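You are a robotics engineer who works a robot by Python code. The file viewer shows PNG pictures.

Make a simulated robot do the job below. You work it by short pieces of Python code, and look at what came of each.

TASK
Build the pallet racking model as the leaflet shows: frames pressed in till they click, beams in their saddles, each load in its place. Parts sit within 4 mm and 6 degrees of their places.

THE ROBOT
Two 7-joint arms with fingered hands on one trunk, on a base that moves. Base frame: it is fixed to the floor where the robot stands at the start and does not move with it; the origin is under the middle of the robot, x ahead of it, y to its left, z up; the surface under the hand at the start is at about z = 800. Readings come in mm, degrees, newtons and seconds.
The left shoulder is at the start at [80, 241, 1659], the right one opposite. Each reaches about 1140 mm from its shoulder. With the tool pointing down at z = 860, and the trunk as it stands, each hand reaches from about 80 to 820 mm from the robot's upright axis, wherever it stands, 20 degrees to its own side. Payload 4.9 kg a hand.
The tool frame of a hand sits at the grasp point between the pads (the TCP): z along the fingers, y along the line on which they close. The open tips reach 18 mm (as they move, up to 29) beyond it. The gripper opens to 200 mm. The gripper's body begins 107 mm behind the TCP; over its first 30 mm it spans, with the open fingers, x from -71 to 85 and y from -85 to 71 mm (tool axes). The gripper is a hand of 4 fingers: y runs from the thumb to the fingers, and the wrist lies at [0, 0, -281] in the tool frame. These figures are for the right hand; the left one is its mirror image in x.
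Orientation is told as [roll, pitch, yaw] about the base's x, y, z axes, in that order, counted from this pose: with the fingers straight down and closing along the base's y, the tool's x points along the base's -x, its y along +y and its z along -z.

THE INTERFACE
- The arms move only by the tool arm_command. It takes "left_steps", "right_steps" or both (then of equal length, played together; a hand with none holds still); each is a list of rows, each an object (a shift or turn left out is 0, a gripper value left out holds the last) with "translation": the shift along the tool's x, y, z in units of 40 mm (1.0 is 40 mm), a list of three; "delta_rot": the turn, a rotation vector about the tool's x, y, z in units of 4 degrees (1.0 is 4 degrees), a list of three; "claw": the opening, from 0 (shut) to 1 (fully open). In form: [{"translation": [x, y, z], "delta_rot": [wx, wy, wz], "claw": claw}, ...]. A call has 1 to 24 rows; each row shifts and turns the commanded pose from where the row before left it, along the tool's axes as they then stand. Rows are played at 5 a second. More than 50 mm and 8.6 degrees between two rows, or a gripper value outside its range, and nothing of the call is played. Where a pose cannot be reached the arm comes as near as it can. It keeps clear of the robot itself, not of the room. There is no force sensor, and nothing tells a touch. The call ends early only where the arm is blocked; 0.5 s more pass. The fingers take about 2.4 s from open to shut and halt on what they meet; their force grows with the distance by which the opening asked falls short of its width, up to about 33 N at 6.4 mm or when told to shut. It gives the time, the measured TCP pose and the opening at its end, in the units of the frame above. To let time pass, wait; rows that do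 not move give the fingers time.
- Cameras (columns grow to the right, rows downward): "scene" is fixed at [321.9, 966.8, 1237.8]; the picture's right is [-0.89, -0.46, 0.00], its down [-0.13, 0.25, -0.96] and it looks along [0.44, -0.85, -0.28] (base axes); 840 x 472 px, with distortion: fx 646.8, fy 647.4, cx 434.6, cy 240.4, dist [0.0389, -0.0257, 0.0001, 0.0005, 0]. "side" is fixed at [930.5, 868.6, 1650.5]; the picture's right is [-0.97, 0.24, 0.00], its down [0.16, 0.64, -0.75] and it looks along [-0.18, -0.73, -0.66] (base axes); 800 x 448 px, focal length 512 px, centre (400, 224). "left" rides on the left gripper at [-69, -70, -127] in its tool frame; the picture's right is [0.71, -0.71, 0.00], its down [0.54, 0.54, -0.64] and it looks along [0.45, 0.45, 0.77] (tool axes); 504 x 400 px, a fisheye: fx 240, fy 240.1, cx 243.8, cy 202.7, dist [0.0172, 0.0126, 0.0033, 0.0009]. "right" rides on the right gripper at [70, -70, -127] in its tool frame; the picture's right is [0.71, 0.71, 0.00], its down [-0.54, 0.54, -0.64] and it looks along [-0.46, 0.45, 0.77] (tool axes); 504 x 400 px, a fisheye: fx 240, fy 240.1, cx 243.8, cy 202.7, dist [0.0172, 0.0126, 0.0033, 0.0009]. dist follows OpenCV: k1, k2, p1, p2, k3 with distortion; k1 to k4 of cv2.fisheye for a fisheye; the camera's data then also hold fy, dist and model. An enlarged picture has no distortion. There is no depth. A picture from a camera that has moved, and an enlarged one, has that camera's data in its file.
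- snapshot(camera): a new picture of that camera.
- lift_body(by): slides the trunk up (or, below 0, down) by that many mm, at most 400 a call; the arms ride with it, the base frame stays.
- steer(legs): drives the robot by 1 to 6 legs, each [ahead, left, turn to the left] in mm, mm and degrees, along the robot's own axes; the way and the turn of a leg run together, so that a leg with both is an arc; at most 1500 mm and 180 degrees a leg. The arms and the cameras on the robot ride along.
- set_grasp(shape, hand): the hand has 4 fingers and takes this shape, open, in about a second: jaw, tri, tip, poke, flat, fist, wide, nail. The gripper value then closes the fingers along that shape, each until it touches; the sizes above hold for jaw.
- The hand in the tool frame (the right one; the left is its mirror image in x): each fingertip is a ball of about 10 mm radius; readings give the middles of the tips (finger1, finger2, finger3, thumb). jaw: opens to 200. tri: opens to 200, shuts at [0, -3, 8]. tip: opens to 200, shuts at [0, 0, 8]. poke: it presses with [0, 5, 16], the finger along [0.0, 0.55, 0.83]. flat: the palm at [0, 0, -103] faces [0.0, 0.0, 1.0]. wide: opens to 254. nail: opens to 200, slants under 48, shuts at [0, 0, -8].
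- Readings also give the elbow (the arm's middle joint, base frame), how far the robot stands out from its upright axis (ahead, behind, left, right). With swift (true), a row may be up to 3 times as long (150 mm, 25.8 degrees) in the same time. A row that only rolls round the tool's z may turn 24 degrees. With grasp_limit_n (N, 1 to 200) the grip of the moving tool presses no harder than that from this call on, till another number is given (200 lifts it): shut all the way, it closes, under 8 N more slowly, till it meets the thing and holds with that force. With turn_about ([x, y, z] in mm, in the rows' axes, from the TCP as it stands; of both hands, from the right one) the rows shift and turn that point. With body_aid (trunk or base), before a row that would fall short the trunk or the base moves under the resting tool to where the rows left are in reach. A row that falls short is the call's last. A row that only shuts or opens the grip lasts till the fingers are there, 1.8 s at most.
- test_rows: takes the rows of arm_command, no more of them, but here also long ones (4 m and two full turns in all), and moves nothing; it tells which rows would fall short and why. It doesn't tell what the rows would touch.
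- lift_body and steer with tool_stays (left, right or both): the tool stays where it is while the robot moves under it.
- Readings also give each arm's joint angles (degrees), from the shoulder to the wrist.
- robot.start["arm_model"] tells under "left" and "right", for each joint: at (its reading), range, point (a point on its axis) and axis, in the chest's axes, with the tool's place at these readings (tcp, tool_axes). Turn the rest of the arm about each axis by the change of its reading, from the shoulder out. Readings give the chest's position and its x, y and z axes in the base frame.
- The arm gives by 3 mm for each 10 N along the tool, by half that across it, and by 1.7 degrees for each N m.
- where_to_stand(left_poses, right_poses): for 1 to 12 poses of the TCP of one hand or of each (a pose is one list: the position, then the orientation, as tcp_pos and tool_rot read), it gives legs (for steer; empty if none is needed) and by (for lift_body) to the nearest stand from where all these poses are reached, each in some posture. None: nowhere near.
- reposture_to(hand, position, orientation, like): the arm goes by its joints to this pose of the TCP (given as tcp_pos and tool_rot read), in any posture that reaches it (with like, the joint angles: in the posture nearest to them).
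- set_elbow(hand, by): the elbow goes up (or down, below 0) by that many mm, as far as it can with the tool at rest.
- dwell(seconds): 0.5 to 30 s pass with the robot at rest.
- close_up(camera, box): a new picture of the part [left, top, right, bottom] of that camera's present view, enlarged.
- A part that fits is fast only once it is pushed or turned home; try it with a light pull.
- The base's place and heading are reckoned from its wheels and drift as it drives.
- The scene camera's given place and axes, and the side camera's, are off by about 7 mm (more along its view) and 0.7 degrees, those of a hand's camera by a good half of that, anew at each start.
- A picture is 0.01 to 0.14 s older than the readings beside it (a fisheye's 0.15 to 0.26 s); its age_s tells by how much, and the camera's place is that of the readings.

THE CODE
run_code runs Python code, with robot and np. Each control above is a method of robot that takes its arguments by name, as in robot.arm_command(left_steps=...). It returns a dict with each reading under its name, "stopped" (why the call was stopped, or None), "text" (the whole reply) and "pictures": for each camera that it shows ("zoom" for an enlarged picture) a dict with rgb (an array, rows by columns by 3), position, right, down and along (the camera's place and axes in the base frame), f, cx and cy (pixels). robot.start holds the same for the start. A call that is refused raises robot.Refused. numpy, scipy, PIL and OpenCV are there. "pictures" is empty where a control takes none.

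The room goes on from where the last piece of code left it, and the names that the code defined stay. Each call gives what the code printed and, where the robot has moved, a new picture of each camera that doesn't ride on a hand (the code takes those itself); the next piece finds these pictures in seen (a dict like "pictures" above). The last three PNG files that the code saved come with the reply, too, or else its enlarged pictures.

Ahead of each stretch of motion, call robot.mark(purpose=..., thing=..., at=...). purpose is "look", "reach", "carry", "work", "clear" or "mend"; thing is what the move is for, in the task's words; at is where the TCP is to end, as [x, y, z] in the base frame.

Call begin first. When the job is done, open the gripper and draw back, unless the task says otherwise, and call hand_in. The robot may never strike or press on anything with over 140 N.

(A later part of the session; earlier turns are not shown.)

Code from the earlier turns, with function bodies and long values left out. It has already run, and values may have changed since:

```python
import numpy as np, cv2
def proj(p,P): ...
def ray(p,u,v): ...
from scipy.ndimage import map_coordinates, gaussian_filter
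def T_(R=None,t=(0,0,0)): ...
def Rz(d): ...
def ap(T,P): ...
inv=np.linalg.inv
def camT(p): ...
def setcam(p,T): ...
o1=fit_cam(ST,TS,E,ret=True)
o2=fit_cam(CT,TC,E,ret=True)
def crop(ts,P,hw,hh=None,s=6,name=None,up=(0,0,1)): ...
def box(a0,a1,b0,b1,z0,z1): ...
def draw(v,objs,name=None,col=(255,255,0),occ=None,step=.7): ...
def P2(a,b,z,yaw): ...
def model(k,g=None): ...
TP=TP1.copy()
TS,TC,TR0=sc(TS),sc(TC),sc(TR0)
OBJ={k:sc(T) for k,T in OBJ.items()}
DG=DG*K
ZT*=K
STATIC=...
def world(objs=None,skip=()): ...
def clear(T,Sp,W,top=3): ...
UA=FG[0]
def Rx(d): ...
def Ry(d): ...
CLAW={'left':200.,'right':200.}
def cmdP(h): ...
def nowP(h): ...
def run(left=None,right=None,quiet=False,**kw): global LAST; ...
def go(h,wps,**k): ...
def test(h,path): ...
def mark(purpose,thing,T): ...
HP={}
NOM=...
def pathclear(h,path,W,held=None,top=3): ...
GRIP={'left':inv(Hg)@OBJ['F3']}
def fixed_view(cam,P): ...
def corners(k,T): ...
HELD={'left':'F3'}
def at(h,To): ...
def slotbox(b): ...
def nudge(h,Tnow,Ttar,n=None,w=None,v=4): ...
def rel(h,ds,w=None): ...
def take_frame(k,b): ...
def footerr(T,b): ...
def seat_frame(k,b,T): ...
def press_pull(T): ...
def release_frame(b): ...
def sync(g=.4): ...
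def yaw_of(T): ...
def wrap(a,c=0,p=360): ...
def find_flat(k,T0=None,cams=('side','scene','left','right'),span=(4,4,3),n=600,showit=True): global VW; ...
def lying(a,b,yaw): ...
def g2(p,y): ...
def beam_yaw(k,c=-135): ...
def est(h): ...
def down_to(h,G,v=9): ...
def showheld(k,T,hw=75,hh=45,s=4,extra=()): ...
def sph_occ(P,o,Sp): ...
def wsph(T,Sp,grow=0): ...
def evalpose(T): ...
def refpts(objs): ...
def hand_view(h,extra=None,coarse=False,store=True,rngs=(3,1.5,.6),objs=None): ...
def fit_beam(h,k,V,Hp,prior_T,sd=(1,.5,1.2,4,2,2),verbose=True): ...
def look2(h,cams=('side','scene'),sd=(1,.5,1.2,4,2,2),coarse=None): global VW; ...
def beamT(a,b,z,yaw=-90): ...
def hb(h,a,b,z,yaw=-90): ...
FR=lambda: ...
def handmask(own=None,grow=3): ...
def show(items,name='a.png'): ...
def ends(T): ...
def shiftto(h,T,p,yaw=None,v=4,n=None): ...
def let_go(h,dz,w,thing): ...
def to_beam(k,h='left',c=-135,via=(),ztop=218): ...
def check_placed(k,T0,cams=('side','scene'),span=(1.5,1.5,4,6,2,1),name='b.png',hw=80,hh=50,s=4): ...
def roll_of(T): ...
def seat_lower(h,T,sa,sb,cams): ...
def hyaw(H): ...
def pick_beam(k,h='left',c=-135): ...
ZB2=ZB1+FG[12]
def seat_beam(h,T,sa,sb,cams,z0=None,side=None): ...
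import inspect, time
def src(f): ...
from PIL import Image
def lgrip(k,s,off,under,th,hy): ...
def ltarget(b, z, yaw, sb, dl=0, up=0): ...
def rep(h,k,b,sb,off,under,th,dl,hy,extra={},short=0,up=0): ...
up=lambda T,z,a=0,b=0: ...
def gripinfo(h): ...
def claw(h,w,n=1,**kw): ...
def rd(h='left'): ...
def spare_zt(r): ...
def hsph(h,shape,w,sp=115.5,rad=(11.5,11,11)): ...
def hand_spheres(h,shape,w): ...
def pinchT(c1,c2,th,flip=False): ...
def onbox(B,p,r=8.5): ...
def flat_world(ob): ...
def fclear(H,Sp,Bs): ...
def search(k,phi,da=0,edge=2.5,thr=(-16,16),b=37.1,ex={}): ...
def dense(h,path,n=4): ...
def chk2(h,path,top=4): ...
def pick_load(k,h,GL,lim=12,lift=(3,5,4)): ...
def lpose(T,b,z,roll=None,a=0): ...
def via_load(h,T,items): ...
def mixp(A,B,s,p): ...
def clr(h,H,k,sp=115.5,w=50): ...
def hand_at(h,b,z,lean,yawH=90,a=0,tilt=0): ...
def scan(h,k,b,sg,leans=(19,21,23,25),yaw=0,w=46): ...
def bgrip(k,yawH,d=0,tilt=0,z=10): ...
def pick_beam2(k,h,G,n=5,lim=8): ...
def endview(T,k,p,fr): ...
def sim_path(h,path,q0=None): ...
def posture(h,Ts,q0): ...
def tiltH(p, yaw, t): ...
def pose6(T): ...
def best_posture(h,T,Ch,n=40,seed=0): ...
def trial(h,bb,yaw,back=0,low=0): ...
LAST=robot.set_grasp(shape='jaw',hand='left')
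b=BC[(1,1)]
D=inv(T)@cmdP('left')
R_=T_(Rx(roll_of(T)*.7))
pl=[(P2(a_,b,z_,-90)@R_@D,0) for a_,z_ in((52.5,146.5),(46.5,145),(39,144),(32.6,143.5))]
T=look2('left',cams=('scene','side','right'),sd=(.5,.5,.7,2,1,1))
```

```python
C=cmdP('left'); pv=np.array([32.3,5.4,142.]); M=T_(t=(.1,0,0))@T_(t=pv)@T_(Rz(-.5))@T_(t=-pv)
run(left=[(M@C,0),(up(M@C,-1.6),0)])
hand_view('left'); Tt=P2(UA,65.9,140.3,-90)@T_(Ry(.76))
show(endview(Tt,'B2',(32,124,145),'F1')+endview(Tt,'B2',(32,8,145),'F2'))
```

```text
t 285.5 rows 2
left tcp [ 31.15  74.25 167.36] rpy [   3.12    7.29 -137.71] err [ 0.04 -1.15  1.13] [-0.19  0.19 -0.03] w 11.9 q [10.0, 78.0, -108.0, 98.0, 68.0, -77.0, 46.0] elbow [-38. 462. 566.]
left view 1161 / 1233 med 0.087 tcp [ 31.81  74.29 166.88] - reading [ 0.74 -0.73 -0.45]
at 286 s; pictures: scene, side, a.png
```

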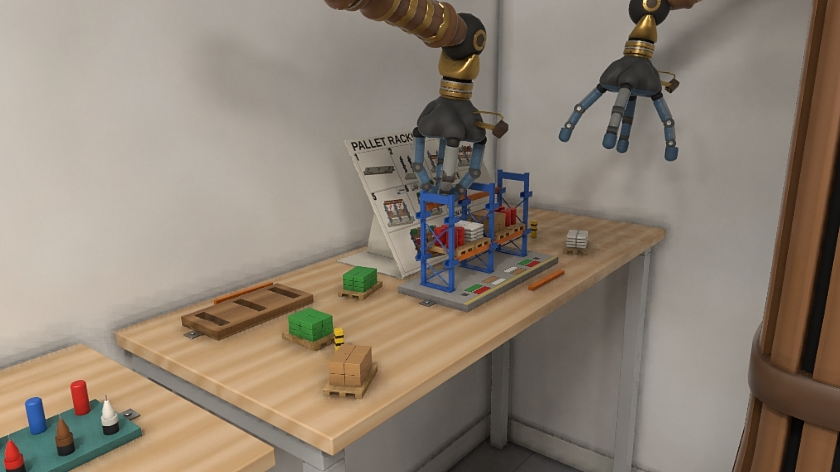

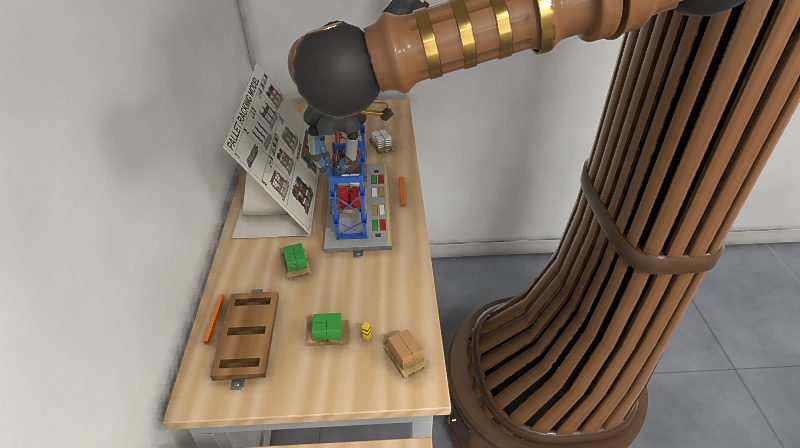

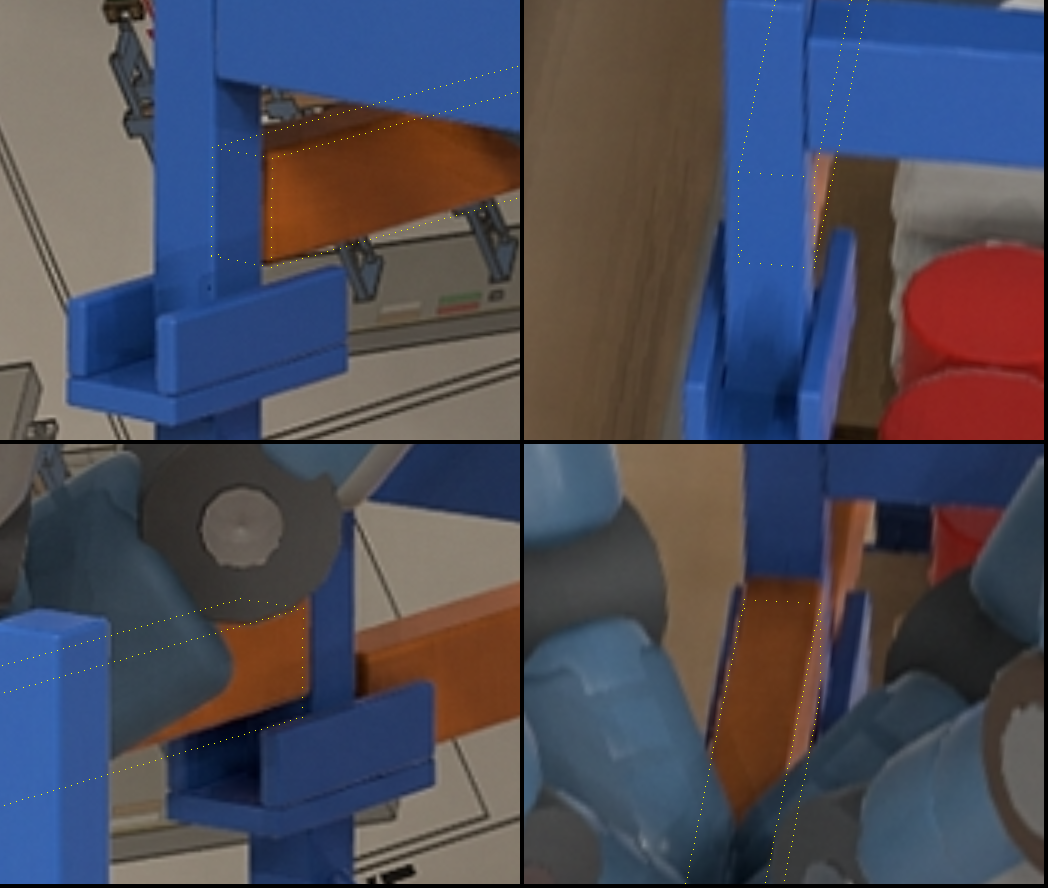

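```python
run(left=rel('left',[(0,0,-1.3),(0,0,-2.2),(0,0,-2.2),(0,0,-1.6)]))
hand_view('left'); Tt=P2(UA,65.9,ZB2+.4,-90)
show(endview(Tt,'B2',(32,124,140),'F1')+endview(Tt,'B2',(32,8,140),'F2'))
```

```text
t 286.8 rows 4
left tcp [ 31.31  74.48 159.16] rpy [   3.12    7.29 -137.71] err [ 0.2  -0.92  0.23] [-0.19  0.19 -0.03] w 11.9 q [10.0, 78.0, -109.0, 98.0, 67.0, -76.0, 46.0] elbow [-40. 459. 572.]
left view 1105 / 1167 med 0.085 tcp [ 32.27  74.19 158.72] - reading [ 0.71 -0.12 -0.06]
at 287 s; pictures: scene, side, a.png
```

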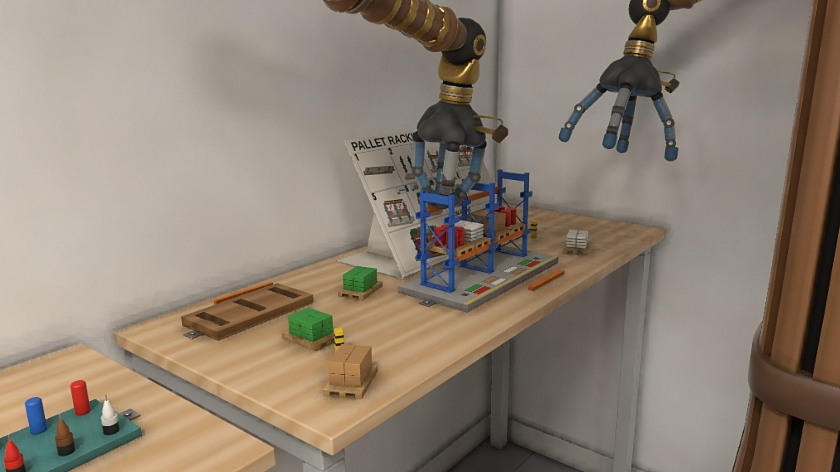

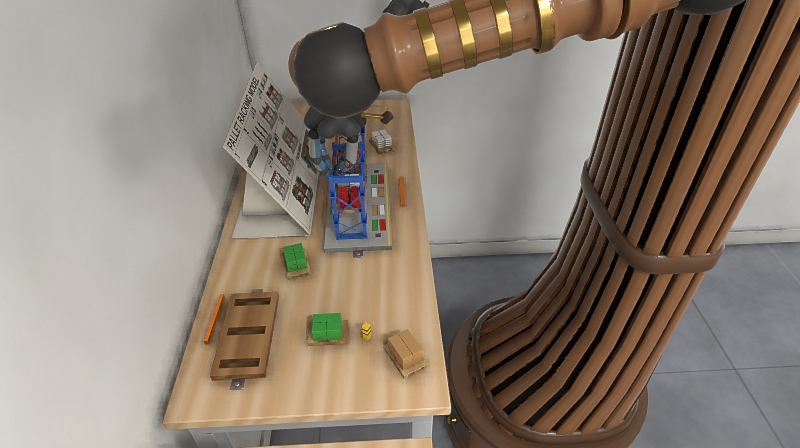

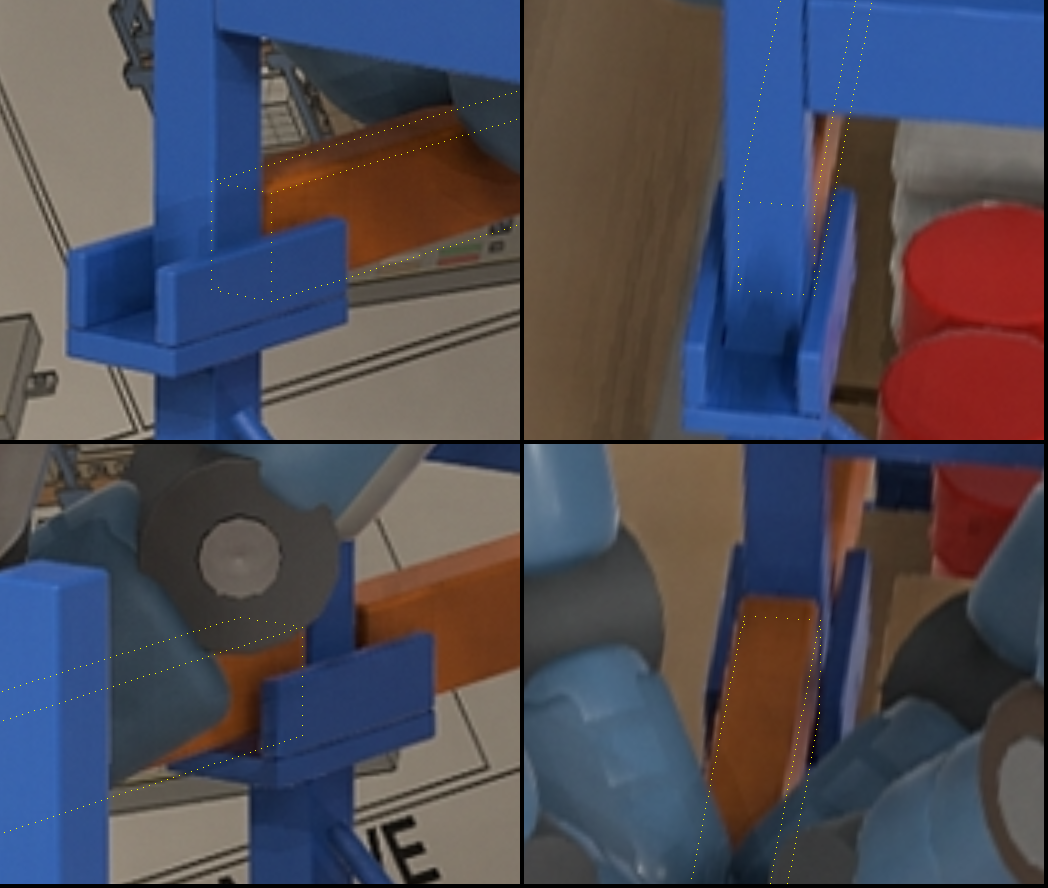

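```python
OBJ['B2']=P2(UA,65.9,ZB2+.3,-90)
print(clear(HP['left'],hsph('left','jaw',30),world(skip=('B2',)),3))
T3=find_flat('B3',cams=('side','scene'))
y3=beam_yaw('B3',-135)
for t in(0,-3,-4,-6): G=bgrip('B3',y3,0,t,9.5); print(t,G[:3,2].round(2),clear(G,hsph('left','jaw',34),world(),4))
# wall corner
for c,bx in(('scene',[470,20,530,180]),('side',[215,0,275,100])):
    r=robot.close_up(camera=c,box=bx); Image.fromarray(r['pictures']['zoom']['rgb']).save(f'/tmp/w_{c}.png')
```

```text
[(5.1, 'F1', 3.0), (19.5, 'F2', 2.0), (34.0, 'R2', 3.5)]
B3 at [279.47 356.35 -13.77] rpy [  0.     0.   -93.23] moved [-0.01  0.41  0.  ] [(201, 0.07), (131, 0.19)]
  shift [-0.04  0.46  0.  ] -0.09
0 [ 0.  0. -1.] [(-11.2, 'holder', 2.5), (-3.4, 'wall', 4.0), (0.5, 'table', 0.5), (5.8, 'B3', 0.5)]
-3 [ 0.05 -0.   -1.  ] [(-12.4, 'holder', 2.5), (-0.5, 'table', 2.5), (2.9, 'wall', 4.0), (5.7, 'B3', 0.5)]
-4 [ 0.07 -0.   -1.  ] [(-12.8, 'holder', 2.5), (-0.8, 'table', 2.5), (5.1, 'wall', 4.0), (5.7, 'B3', 1.5)]
-6 [ 0.1  -0.01 -0.99] [(-13.6, 'holder', 2.5), (-1.5, 'table', 2.5), (5.6, 'B3', 0.5), (9.4, 'wall', 4.0)]
at 287 s; pictures: a.png, w_scene.png, w_side.png
```

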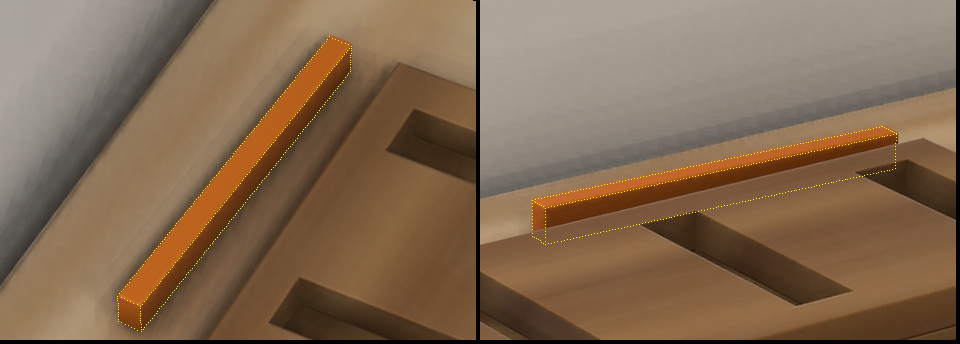

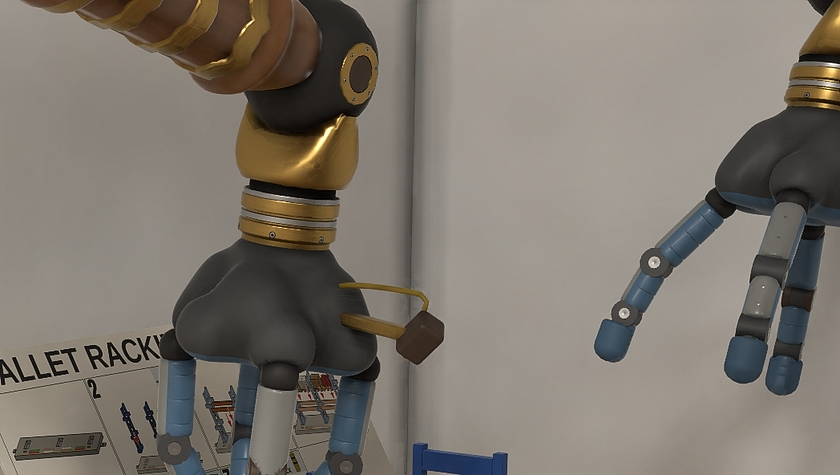

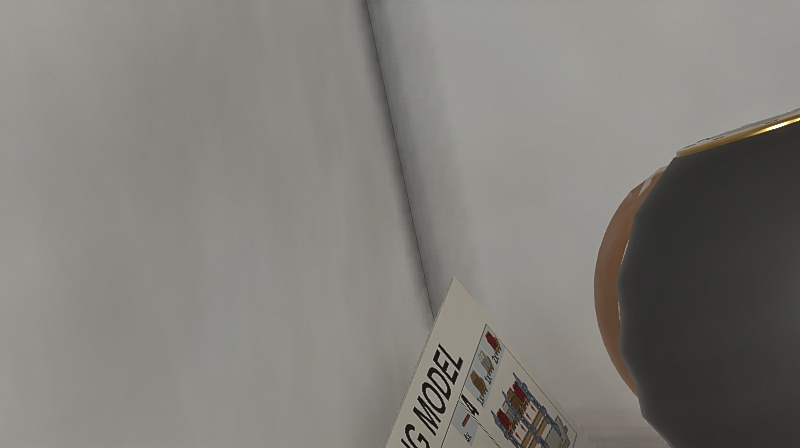

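```python
print(STATIC['holder'])
Pq=np.array([[a,b_,z] for a in(225,310) for b_ in(270,360,440) for z in(ZT,5)],float)
V1=fixed_view('side',Pq); V2=fixed_view('scene',Pq)
Hh_=STATIC['holder']; show([(V1,(262,345,0),75,70,6,[Hh_,(OBJ['B3'],model('B3'))]),(V2,(262,345,0),75,45,6,[Hh_,(OBJ['B3'],model('B3'))])])
def corner_ray(cam,bx,rows):
    ts=[robot.close_up(camera=cam,box=bx)['pictures']['zoom']]; p=ts[0]; g=p['rgb'].astype(float).mean(2); out=[]
    base=robot.snapshot(camera=cam)['pictures'][cam]; Tc={'side':TS,'scene':TC}[cam]; Tz=Tc@inv(camT(base))@camT(p); p=setcam(p,Tz)
    for r,(u0,u1) in rows:
        u=u0+np.argmin(gaussian_filter(g[r-4:r+5,u0:u1].mean(0),1.2)); out.append(ray(p,u,r))
    return Tz[:3,3],out
o1,r1=corner_ray('scene',[470,20,530,180],[(60,(400,430)),(300,(398,428))]); o2,r2=corner_ray('side',[215,0,275,100],[(100,(375,400)),(260,(408,432))])
print(o1,r1,o2,r2)
```

```text
(array([[1., 0., 0., 0.],
       [0., 1., 0., 0.],
       [0., 0., 1., 0.],
       [0., 0., 0., 1.]]), [array([[155.02, 299.26, -14.17],
       [257.  , 499.35,   1.5 ]])])
Traceback (most recent call last):
  File "code164", line 4, in <module>
    Hh_=STATIC['holder']; show([(V1,(262,345,0),75,70,6,[Hh_,(OBJ['B3'],model('B3'))]),(V2,(262,345,0),75,45,6,[Hh_,(OBJ['B3'],model('B3'))])])
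                          ~~~~^^^^^^^^^^^^^^^^^^^^^^^^^^^^^^^^^^^^^^^^^^^^^^^^^^^^^^^^^^^^^^^^^^^^^^^^^^^^^^^^^^^^^^^^^^^^^^^^^^^^^^^^^^^^^^^^^
  File "code69", line 27, in show
    else: im=np.hstack(ims)
             ~~~~~~~~~^^^^^
ValueError: all the input array dimensions except for the concatenation axis must match exactly, but along dimension 0, the array at index 0 has size 844 and the array at index 1 has size 544
at 287 s; pictures: 2258_zoom.png, 2259_zoom.png, 2260_zoom.png
```

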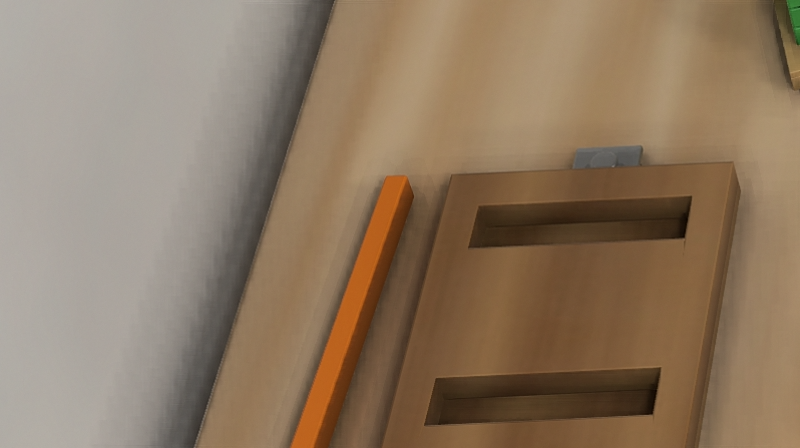

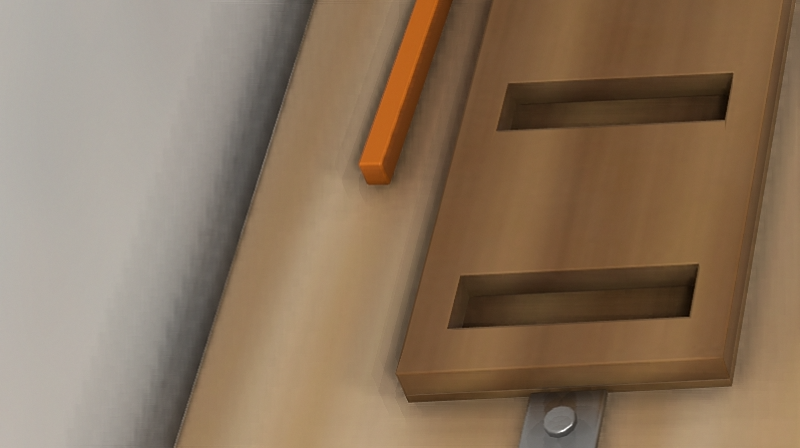

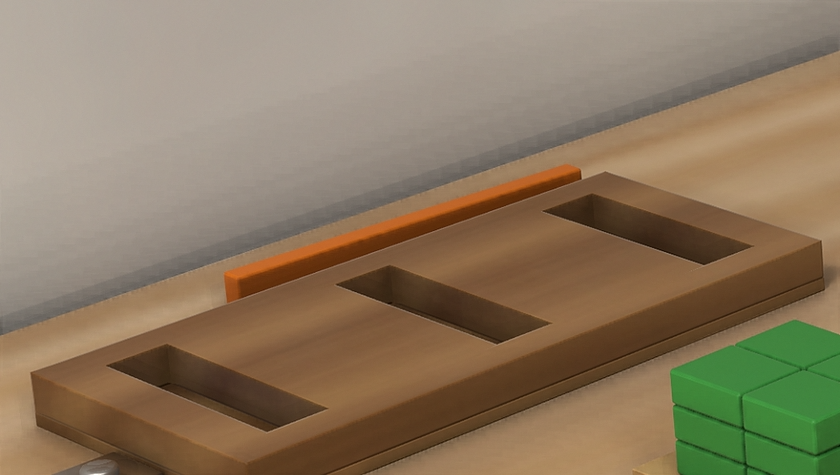

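```python
Hh_=STATIC['holder']; show([(V1,(262,345,0),75,60,6,[Hh_,(OBJ['B3'],model('B3'))]),(V2,(262,345,0),75,60,6,[Hh_,(OBJ['B3'],model('B3'))])])
def corner_ray(cam,bx,rows):
    p=robot.close_up(camera=cam,box=bx)['pictures']['zoom']; g=p['rgb'].astype(float).mean(2); out=[]
    base=robot.snapshot(camera=cam)['pictures'][cam]; Tc={'side':TS,'scene':TC}[cam]; Tz=Tc@inv(camT(base))@camT(p)
    for r,(u0,u1) in rows:
        u=u0+np.argmin(gaussian_filter(g[r-4:r+5,u0:u1].mean(0),1.2)); out.append(Tz[:3,:3]@np.array([(u-p['cx'])/p['f'],(r-p['cy'])/p['f'],1]))
    return Tz[:3,3],out
o1,r1=corner_ray('scene',[470,20,530,180],[(60,(400,430)),(300,(398,428))]); o2,r2=corner_ray('side',[215,0,275,100],[(100,(375,400)),(260,(408,432))])
for d1,d2 in zip(r1,r2):
    s=np.linalg.solve(np.c_[d1[:2],-d2[:2]],(o2-o1)[:2]); print((o1+s[0]*d1).round(1),(o2+s[1]*d2).round(1))
```

```text
[ 338.8 -598.5  447.6] [ 338.8 -598.5  256.3]
[ 337.7 -596.8  222.1] [ 337.7 -596.8  141.3]
at 287 s; pictures: a.png
```

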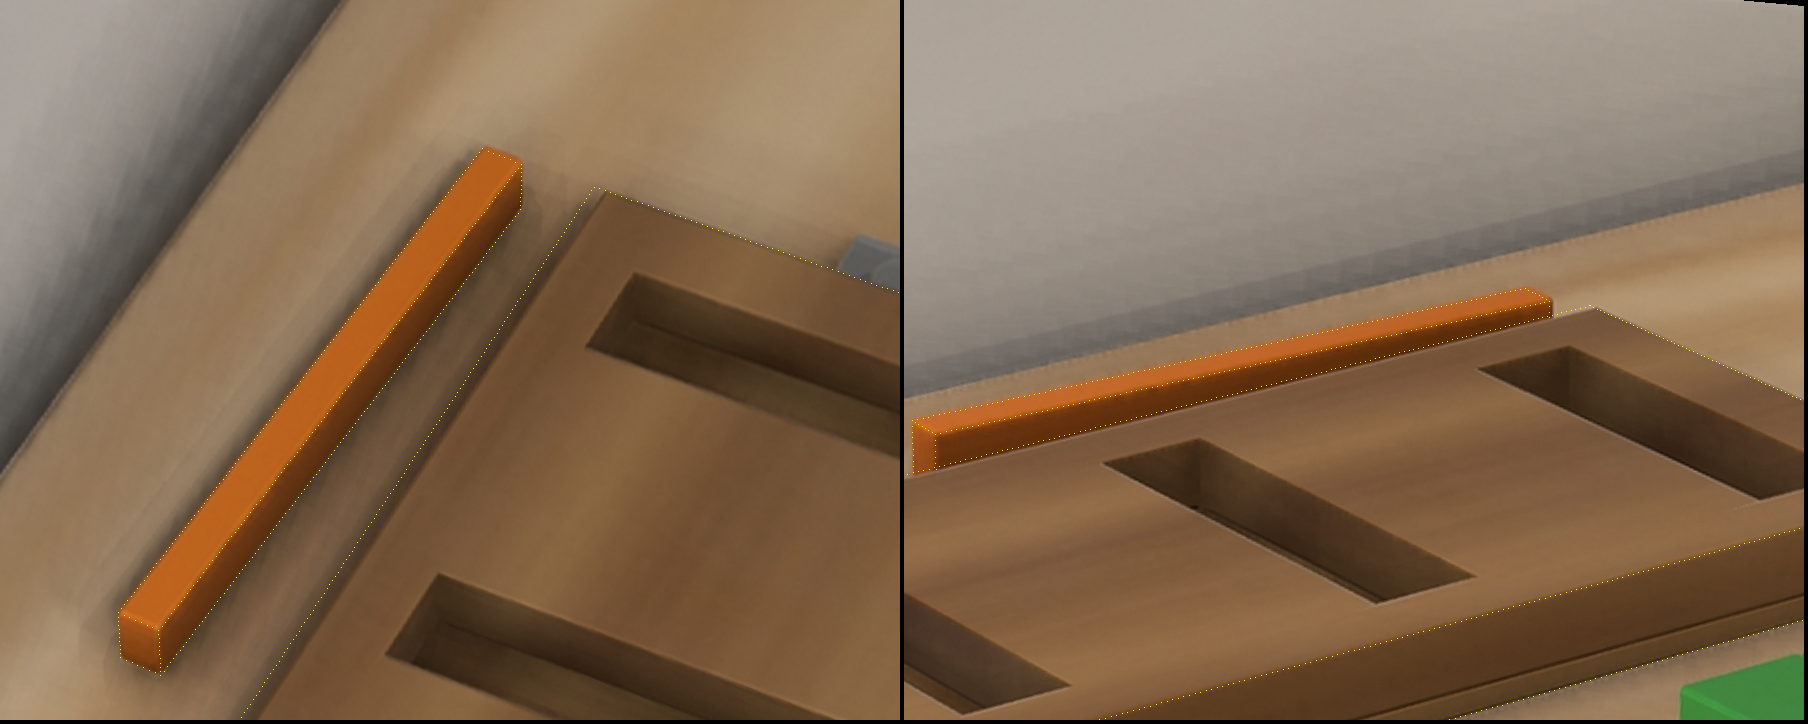

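```python
STATIC['wall']=(np.eye(4),[box(-1200,400,-700,-597,-800,1500),box(338,400,-700,1500,-800,1500)]); STATIC['holder']=(np.eye(4),[box(155,255.2,299.3,499.4,-14.2,1.5)])
Gd=bgrip('B3',y3,0,-8.5,18); print(clear(Gd,hsph('left','jaw',6),world(),4))
mark('clear','beam',up(cmdP('left'),80))
C=up(cmdP('left'),-1); run(left=[(C,0),(C,28),(C,28)],quiet=True); HELD['left']=None; rd()
mark('reach','beam',Gd)
wl=[(up(C,14),None,12,6),(up(C,85,0,0),None,36,25),(mixp(C,Gd,.5,(95,290,235)),14,46,90),(up(Gd,70,-14),6,46,35),(up(Gd,7),None,20,0)]
pl=go('left',wl); chk2('left',pl,6); test('left',pl)
```

```text
[(-1.5, 'B3', 2.5), (0.1, 'holder', 2.5), (7.6, 'table', 2.5), (7.9, 'wall', 4.0)]
t 288.0 w 27.3 gap 28.3 z 8.2 spare -23.5 23.0
left 18 rows [(4.6, 'B3', 3.5, 17.75), (5.2, 'F1', 3.0, 0.0), (5.4, 'holder', 2.5, 17.75), (5.5, 'B2', 3.5, 0.0), (7.9, 'wall', 4.0, 17.75), (14.6, 'table', 3.5, 17.75)] other hand 253.8
every row is in reach
left fingertips at the last pose, as now bent (base frame): [[1139.0, 116.0, 822.0], [1172.0, 108.0, 827.0], [1179.0, 141.0, 827.0], [1147.0, 149.0, 822.0]]
at 288 s; pictures: scene, side
```

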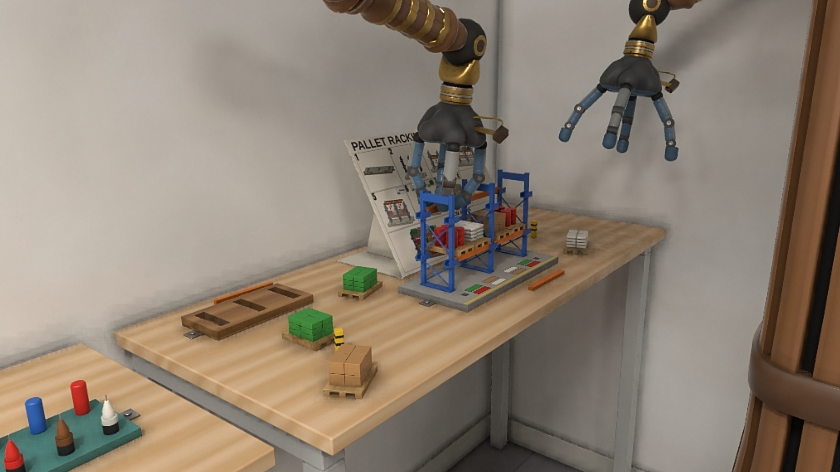

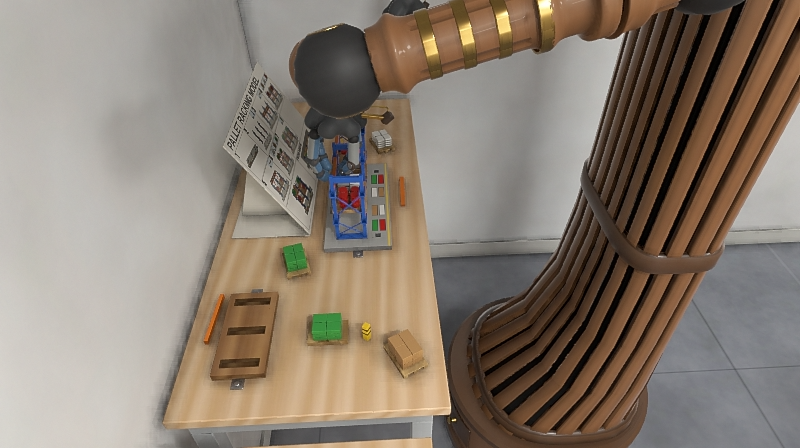

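```python
def dragpose(off,tilt,w=6):
    G=bgrip('B3',y3,0,tilt,22); G=T_(t=-OBJ['B3'][:3,1]*np.sign(-OBJ['B3'][0,1])*off)@G
    r=w/2+10; tips=ap(G,[[r,0,7.5],[0,r,7.5],[-r,0,7.5],[0,-r,7.5]]); G=up(G,ZT+DG[2]+8.5-tips[:,2].min()); tips=ap(G,[[r,0,7.5],[0,r,7.5],[-r,0,7.5],[0,-r,7.5]])
    return G,ap(inv(OBJ['B3']),tips)
for off,t in((9,-13),(9,-15),(7,-13)):
    G,tp=dragpose(off,t); print(off,t,tp.round(1).tolist(),clear(G,hsph('left','jaw',6),world(),4))
```

```text
9 -13 [[-9.2, 17.8, 23.8], [9.2, 17.8, 23.8], [9.2, -0.1, 19.6], [-9.2, -0.1, 19.6]] [(-1.0, 'B3', 2.5), (6.8, 'holder', 2.5), (8.9, 'wall', 4.0), (10.1, 'table', 2.5)]
9 -15 [[-9.2, 17.7, 24.4], [9.2, 17.7, 24.4], [9.2, -0.0, 19.6], [-9.2, -0.0, 19.6]] [(-1.0, 'B3', 2.5), (6.2, 'holder', 2.5), (10.1, 'table', 2.5), (13.2, 'wall', 0.0)]
7 -13 [[-9.2, 15.8, 23.8], [9.2, 15.8, 23.8], [9.2, -2.1, 19.6], [-9.2, -2.1, 19.6]] [(-1.0, 'B3', 2.5), (5.5, 'holder', 2.5), (10.1, 'table', 2.5), (10.9, 'wall', 4.0)]
at 288 s; pictures: none, as the robot has not moved
```

```python
Gd,tp=dragpose(9,-14); mark('reach','beam',Gd)
wl=[(up(C,14),None,12,6),(up(C,85,0,0),None,36,25),(mixp(C,Gd,.5,(95,290,235)),6,46,90),(up(Gd,70,-16),6,46,35),(up(Gd,8),None,20,0)]
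pl=go('left',wl); pl=[(p,(28 if i<4 else 6)) for i,(p,w) in enumerate(pl)]; chk2('left',pl,5); run(left=pl,grasp_limit_n=8); time.sleep(1); sync(); print(LAST['left_fingertips'])
T=find_flat('B3',cams=('side','scene','left'),showit=False)
H=est('left'); f=ap(H,np.array(LAST['left_fingertips'])); print(ap(inv(OBJ['B3']),f))
def dots(ts,c,hw,hh,s,P,objs=()):
    v=crop(ts,np.array(c,float),hw,hh,s); im=np.ascontiguousarray(draw(v,list(objs)) if objs else v['rgb'].copy())
    for uv in proj(v,P): cv2.circle(im,tuple(int(x) for x in uv),3,(255,0,0),-1)
    return im
Image.fromarray(np.hstack([dots(VW[c][0],ap(OBJ['B3'],[0,0,14]),50,40,6,f) for c in VW])).save('/tmp/a.png')
```

```text
left 18 rows [(5.2, 'F1', 3.0, 0.0), (5.5, 'B2', 3.5, 0.0), (7.0, 'B3', 2.5, 17.75), (11.2, 'wall', 4.0, 17.75), (13.0, 'holder', 2.5, 17.75)] other hand 253.8
t 292.1 rows 18
left tcp [285.98 356.85  24.31] rpy [  10.02    9.79 -137.01] err [-0.54  0.9   0.94] [ 0.04  0.01 -0.35] w 7.0 q [26.0, 69.0, -112.0, 60.0, 70.0, -50.0, -1.0] elbow [-83. 568. 499.]
[[-12.7, -0.1, 7.8], [-0.3, 14.2, 8.4], [13.5, 0.3, 7.7], [-0.2, -11.9, 8.0]]
B3 at [279.79 356.36 -13.77] rpy [  0.    0.  -92.8] moved [ 0.2  -0.    0.32] [(82, 0.12), (117, 0.2), (65, 0.25)]
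  shift [0.32 0.01 0.  ] 0.43
[[ 8.34 -0.9  27.49]
 [ 9.74 17.56 31.48]
 [-9.85 17.38 32.13]
 [-8.84 -0.32 27.39]]
at 292 s; pictures: scene, side, a.png
```

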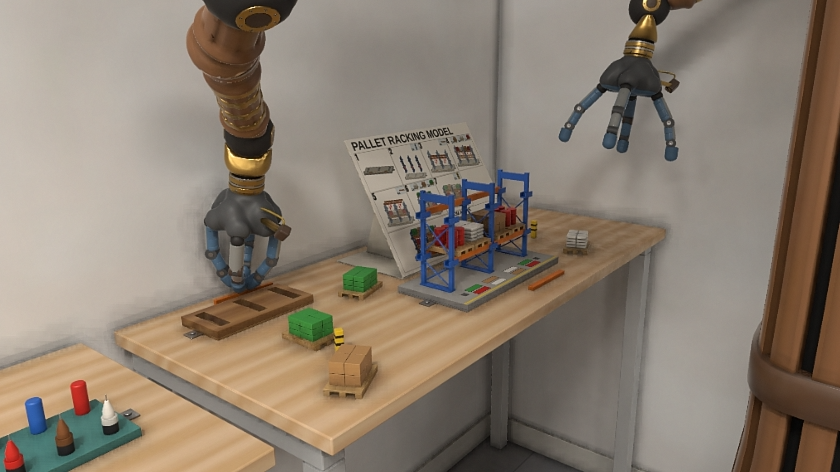

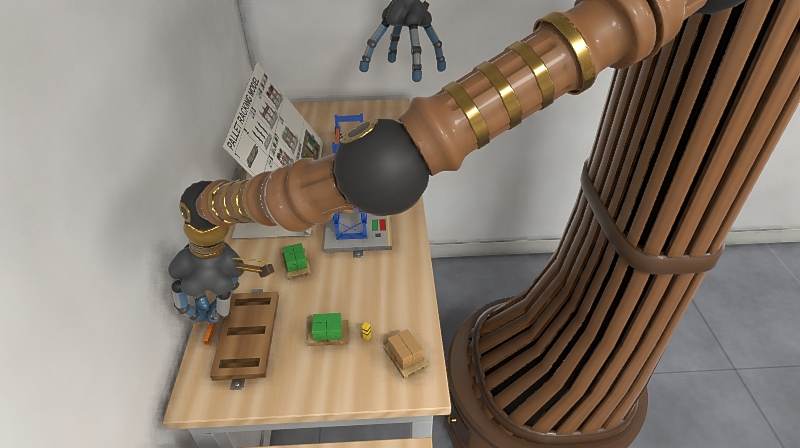

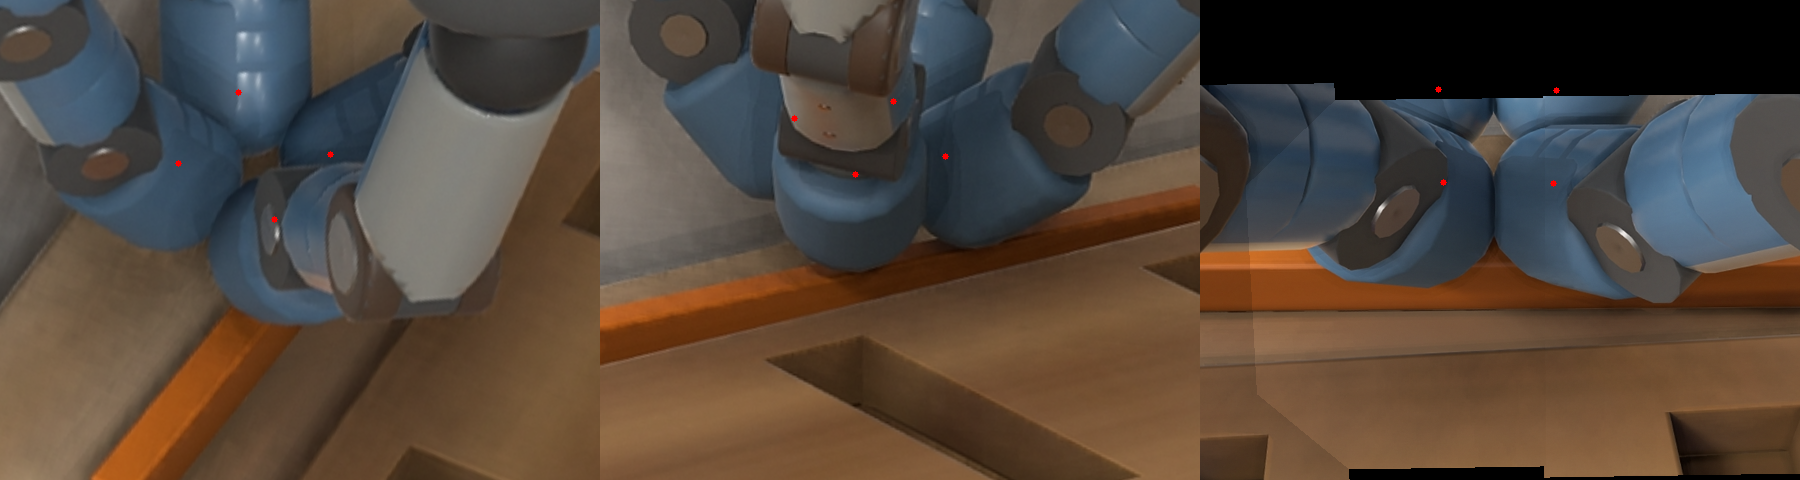

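```python
OBJ['B3']=P2(279.5,356.35,ZT,-93.2)
def zread(h):
    b_=robot.snapshot(camera=h)['pictures'][h]; M=inv(TP)@camT(b_)@inv(NOM[h]); return (nowP(h)[:3,3]-cmdP(h)[:3,3]).round(2),(M[:3,3]-cmdP(h)[:3,3]).round(2)
print(zread('left'))
mark('work','beam',up(Gd,0,-5,-95))
run(left=rel('left',[(2,0,-1),(.5,0,-1.5),(0,0,-1.5)])); time.sleep(1); print(zread('left'),LAST['left_fingertips'])
P_=corners('B3',OBJ['B3']); H=est('left'); f=ap(H,np.array(LAST['left_fingertips'])); print(ap(inv(OBJ['B3']),f))
Image.fromarray(np.hstack([dots(fixed_view(c,P_),ap(OBJ['B3'],[0,0,14]),70,40,6,f,[(OBJ['B3'],model('B3'))]) for c in('side','scene')])).save('/tmp/a.png')
```

```text
(array([-0.19,  0.56,  0.89]), array([-0.87,  0.45, -0.75]))
t 292.8 rows 3
left tcp [289.21 355.93  20.51] rpy [  10.12    9.89 -137.01] err [ 0.54 -0.36  1.1 ] [-0.05  0.09 -0.2 ] w 7.1 q [25.0, 69.0, -112.0, 59.0, 70.0, -50.0, -1.0] elbow [-86. 564. 498.]
(array([ 0.54, -0.36,  1.1 ]), array([ 0.43, -1.12,  0.64])) [[-12.7, -0.1, 7.8], [-0.3, 14.2, 8.4], [13.5, 0.3, 7.7], [-0.2, -11.9, 8.0]]
[[ 8.95  2.65 23.99]
 [10.23 21.12 28.01]
 [-9.36 20.81 28.66]
 [-8.24  3.12 23.9 ]]
at 293 s; pictures: scene, side, a.png
```

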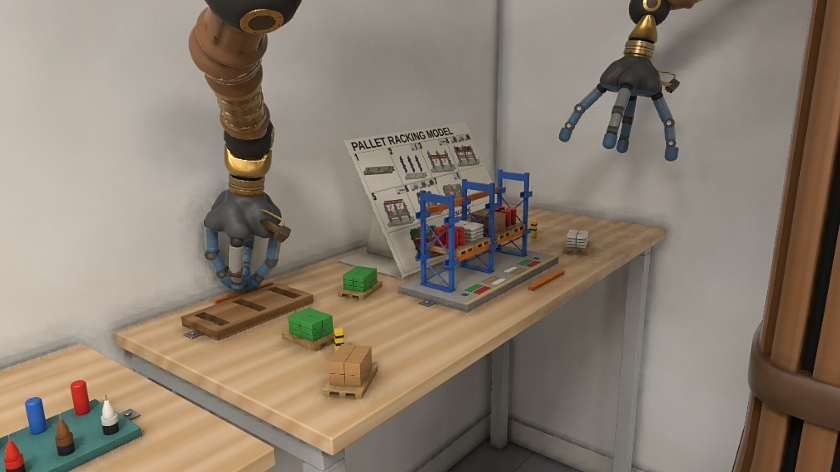

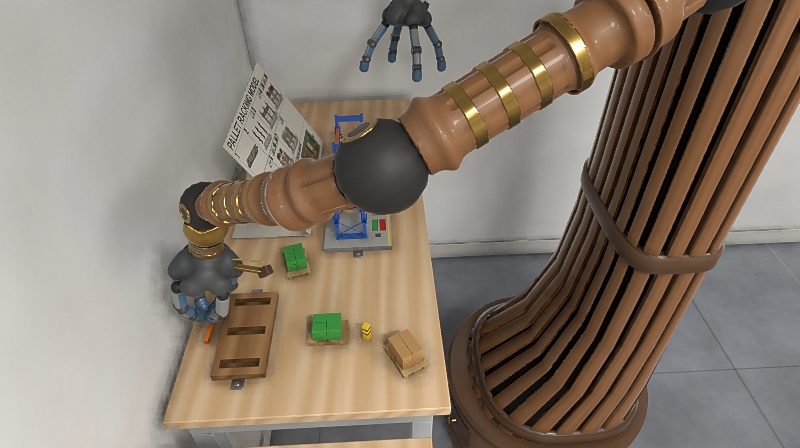

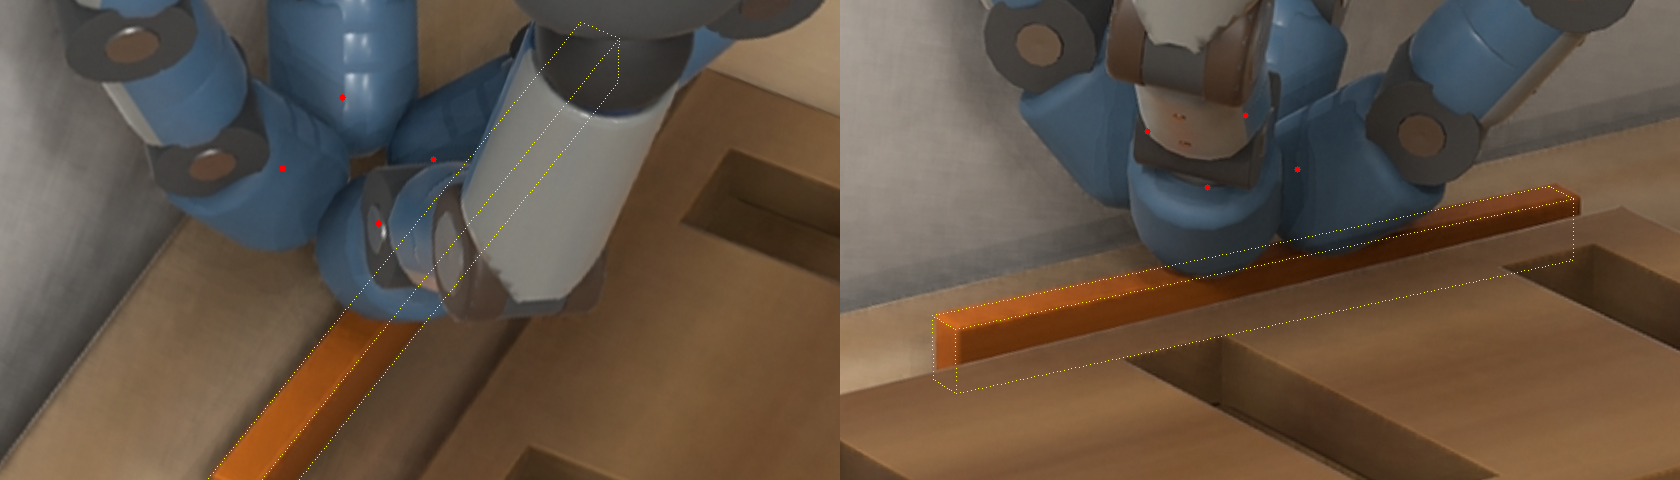

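```python
u3=OBJ['B3'][:3,0].copy(); print(u3)
run(left=rel('left',[(0,0,-1)]+[tuple(u3*d) for d in(4,8,10,8)])); time.sleep(1); print(zread('left'))
T0=T_(t=u3*30)@OBJ['B3']; T=check_placed('B3',T0,cams=('side','scene'),span=(2,6,.5,8,.5,3),hw=80,hh=45,s=5)
```

```text
[-0.06 -1.   -0.  ]
t 294.4 rows 5
left tcp [288.45 325.97  20.02] rpy [  10.02    9.99 -137.21] err [ 1.46 -0.37  1.61] [0.01 0.15 0.01] w 6.7 q [23.0, 68.0, -111.0, 58.0, 69.0, -51.0, 1.0] elbow [-79. 544. 498.]
(array([ 1.46, -0.37,  1.61]), array([ 0.68, -1.41,  2.45]))
B3 at [278.58 325.85 -13.41] rpy [  3.13  -0.14 -93.46] moved [-0.31  0.26  0.16 -0.19 -2.99 -0.28] [(77, 0.08), (106, 0.06)]
at 295 s; pictures: scene, side, b.png
```

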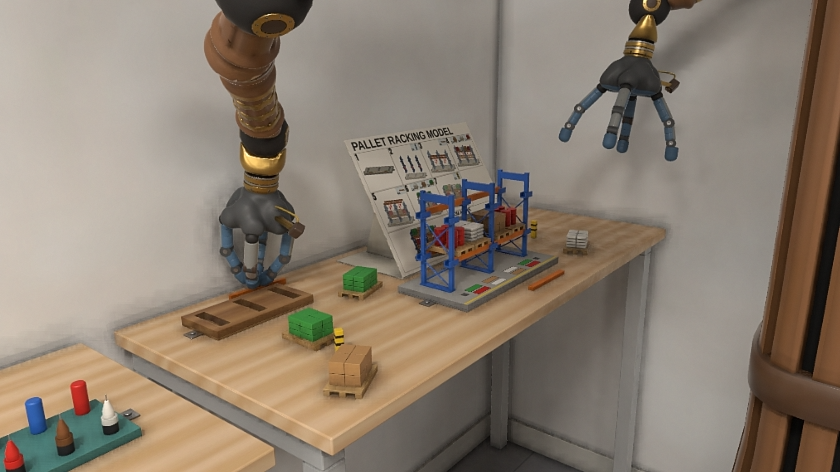

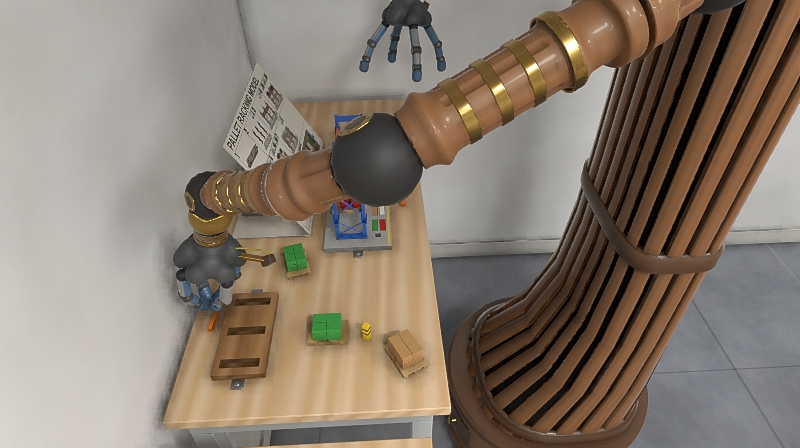

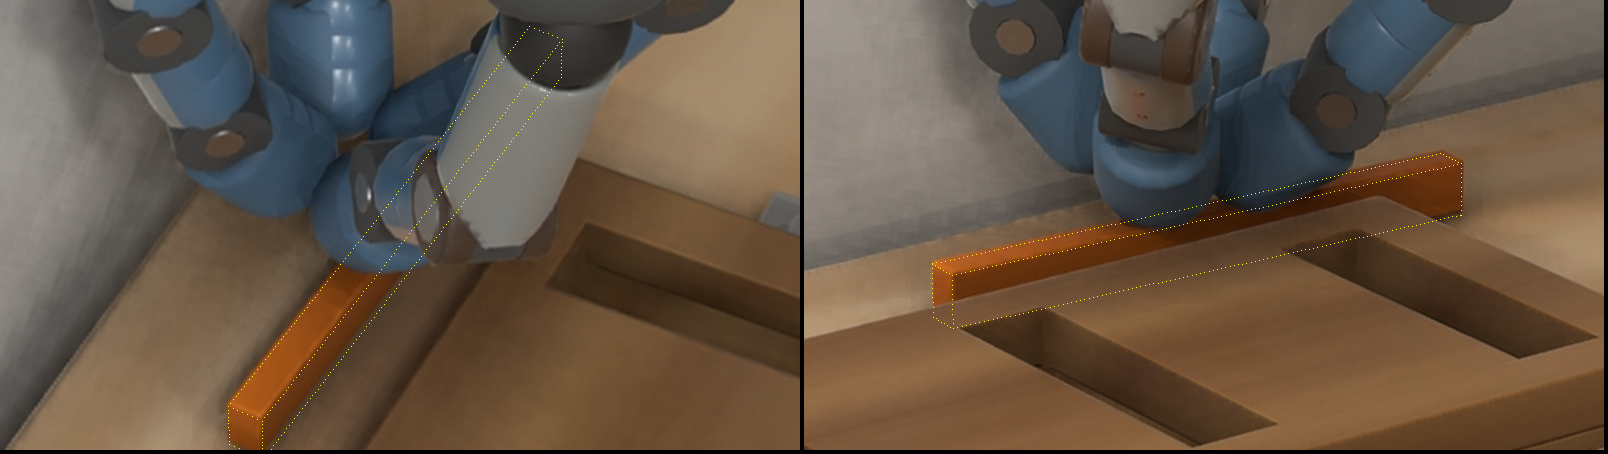

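```python
Tb=P2(T[0,3],T[1,3],ZT,yaw_of(T)); D=inv(Tb)@cmdP('left'); pl=[]; Tc=Tb.copy()
for d in(4,9,13,14,14,14,14,13,9,4):
    Tc=Tc@T_(Rz(-d*.055))@T_(t=(d,0,0))@T_(Rz(-d*.055)); pl.append((up(Tc@D,.3),CLAW['left']))
print(Tc[:3,3],yaw_of(Tc)); print(pathclear('left',pl,world(skip=('B3',)),None,4)); mark('work','beam',pl[-1][0])
run(left=pl); time.sleep(1); print(zread('left'))
T=check_placed('B3',Tc,cams=('side','scene'),span=(4,6,.5,10,.5,4),hw=80,hh=45,s=5)
```

```text
[260.96 219.49 -13.77] -105.34434629573947
[(8.8, 'holder', 2.5, 1), (11.0, 'wall', 4.0, 0), (13.5, 'table', 3.5, 0), (54.5, 'G1', 2.0, 9)]
t 296.9 rows 10
left tcp [270.84 218.14  20.16] rpy [   9.92    9.9  -148.81] err [ 1.54 -0.1   1.44] [ 0.16  0.11 -0.28] w 5.5 q [14.0, 68.0, -110.0, 58.0, 70.0, -51.0, -4.0] elbow [-64. 488. 496.]
(array([ 1.54, -0.1 ,  1.44]), array([-0.28,  0.41,  1.28]))
B3 at [264.13 228.96 -13.84] rpy [  2.84  -0.02 -94.08] moved [ 0.53 -0.6  -0.51  0.12 -2.3   0.4 ] [(93, 0.05), (141, 0.09)]
at 297 s; pictures: scene, side, b.png
```

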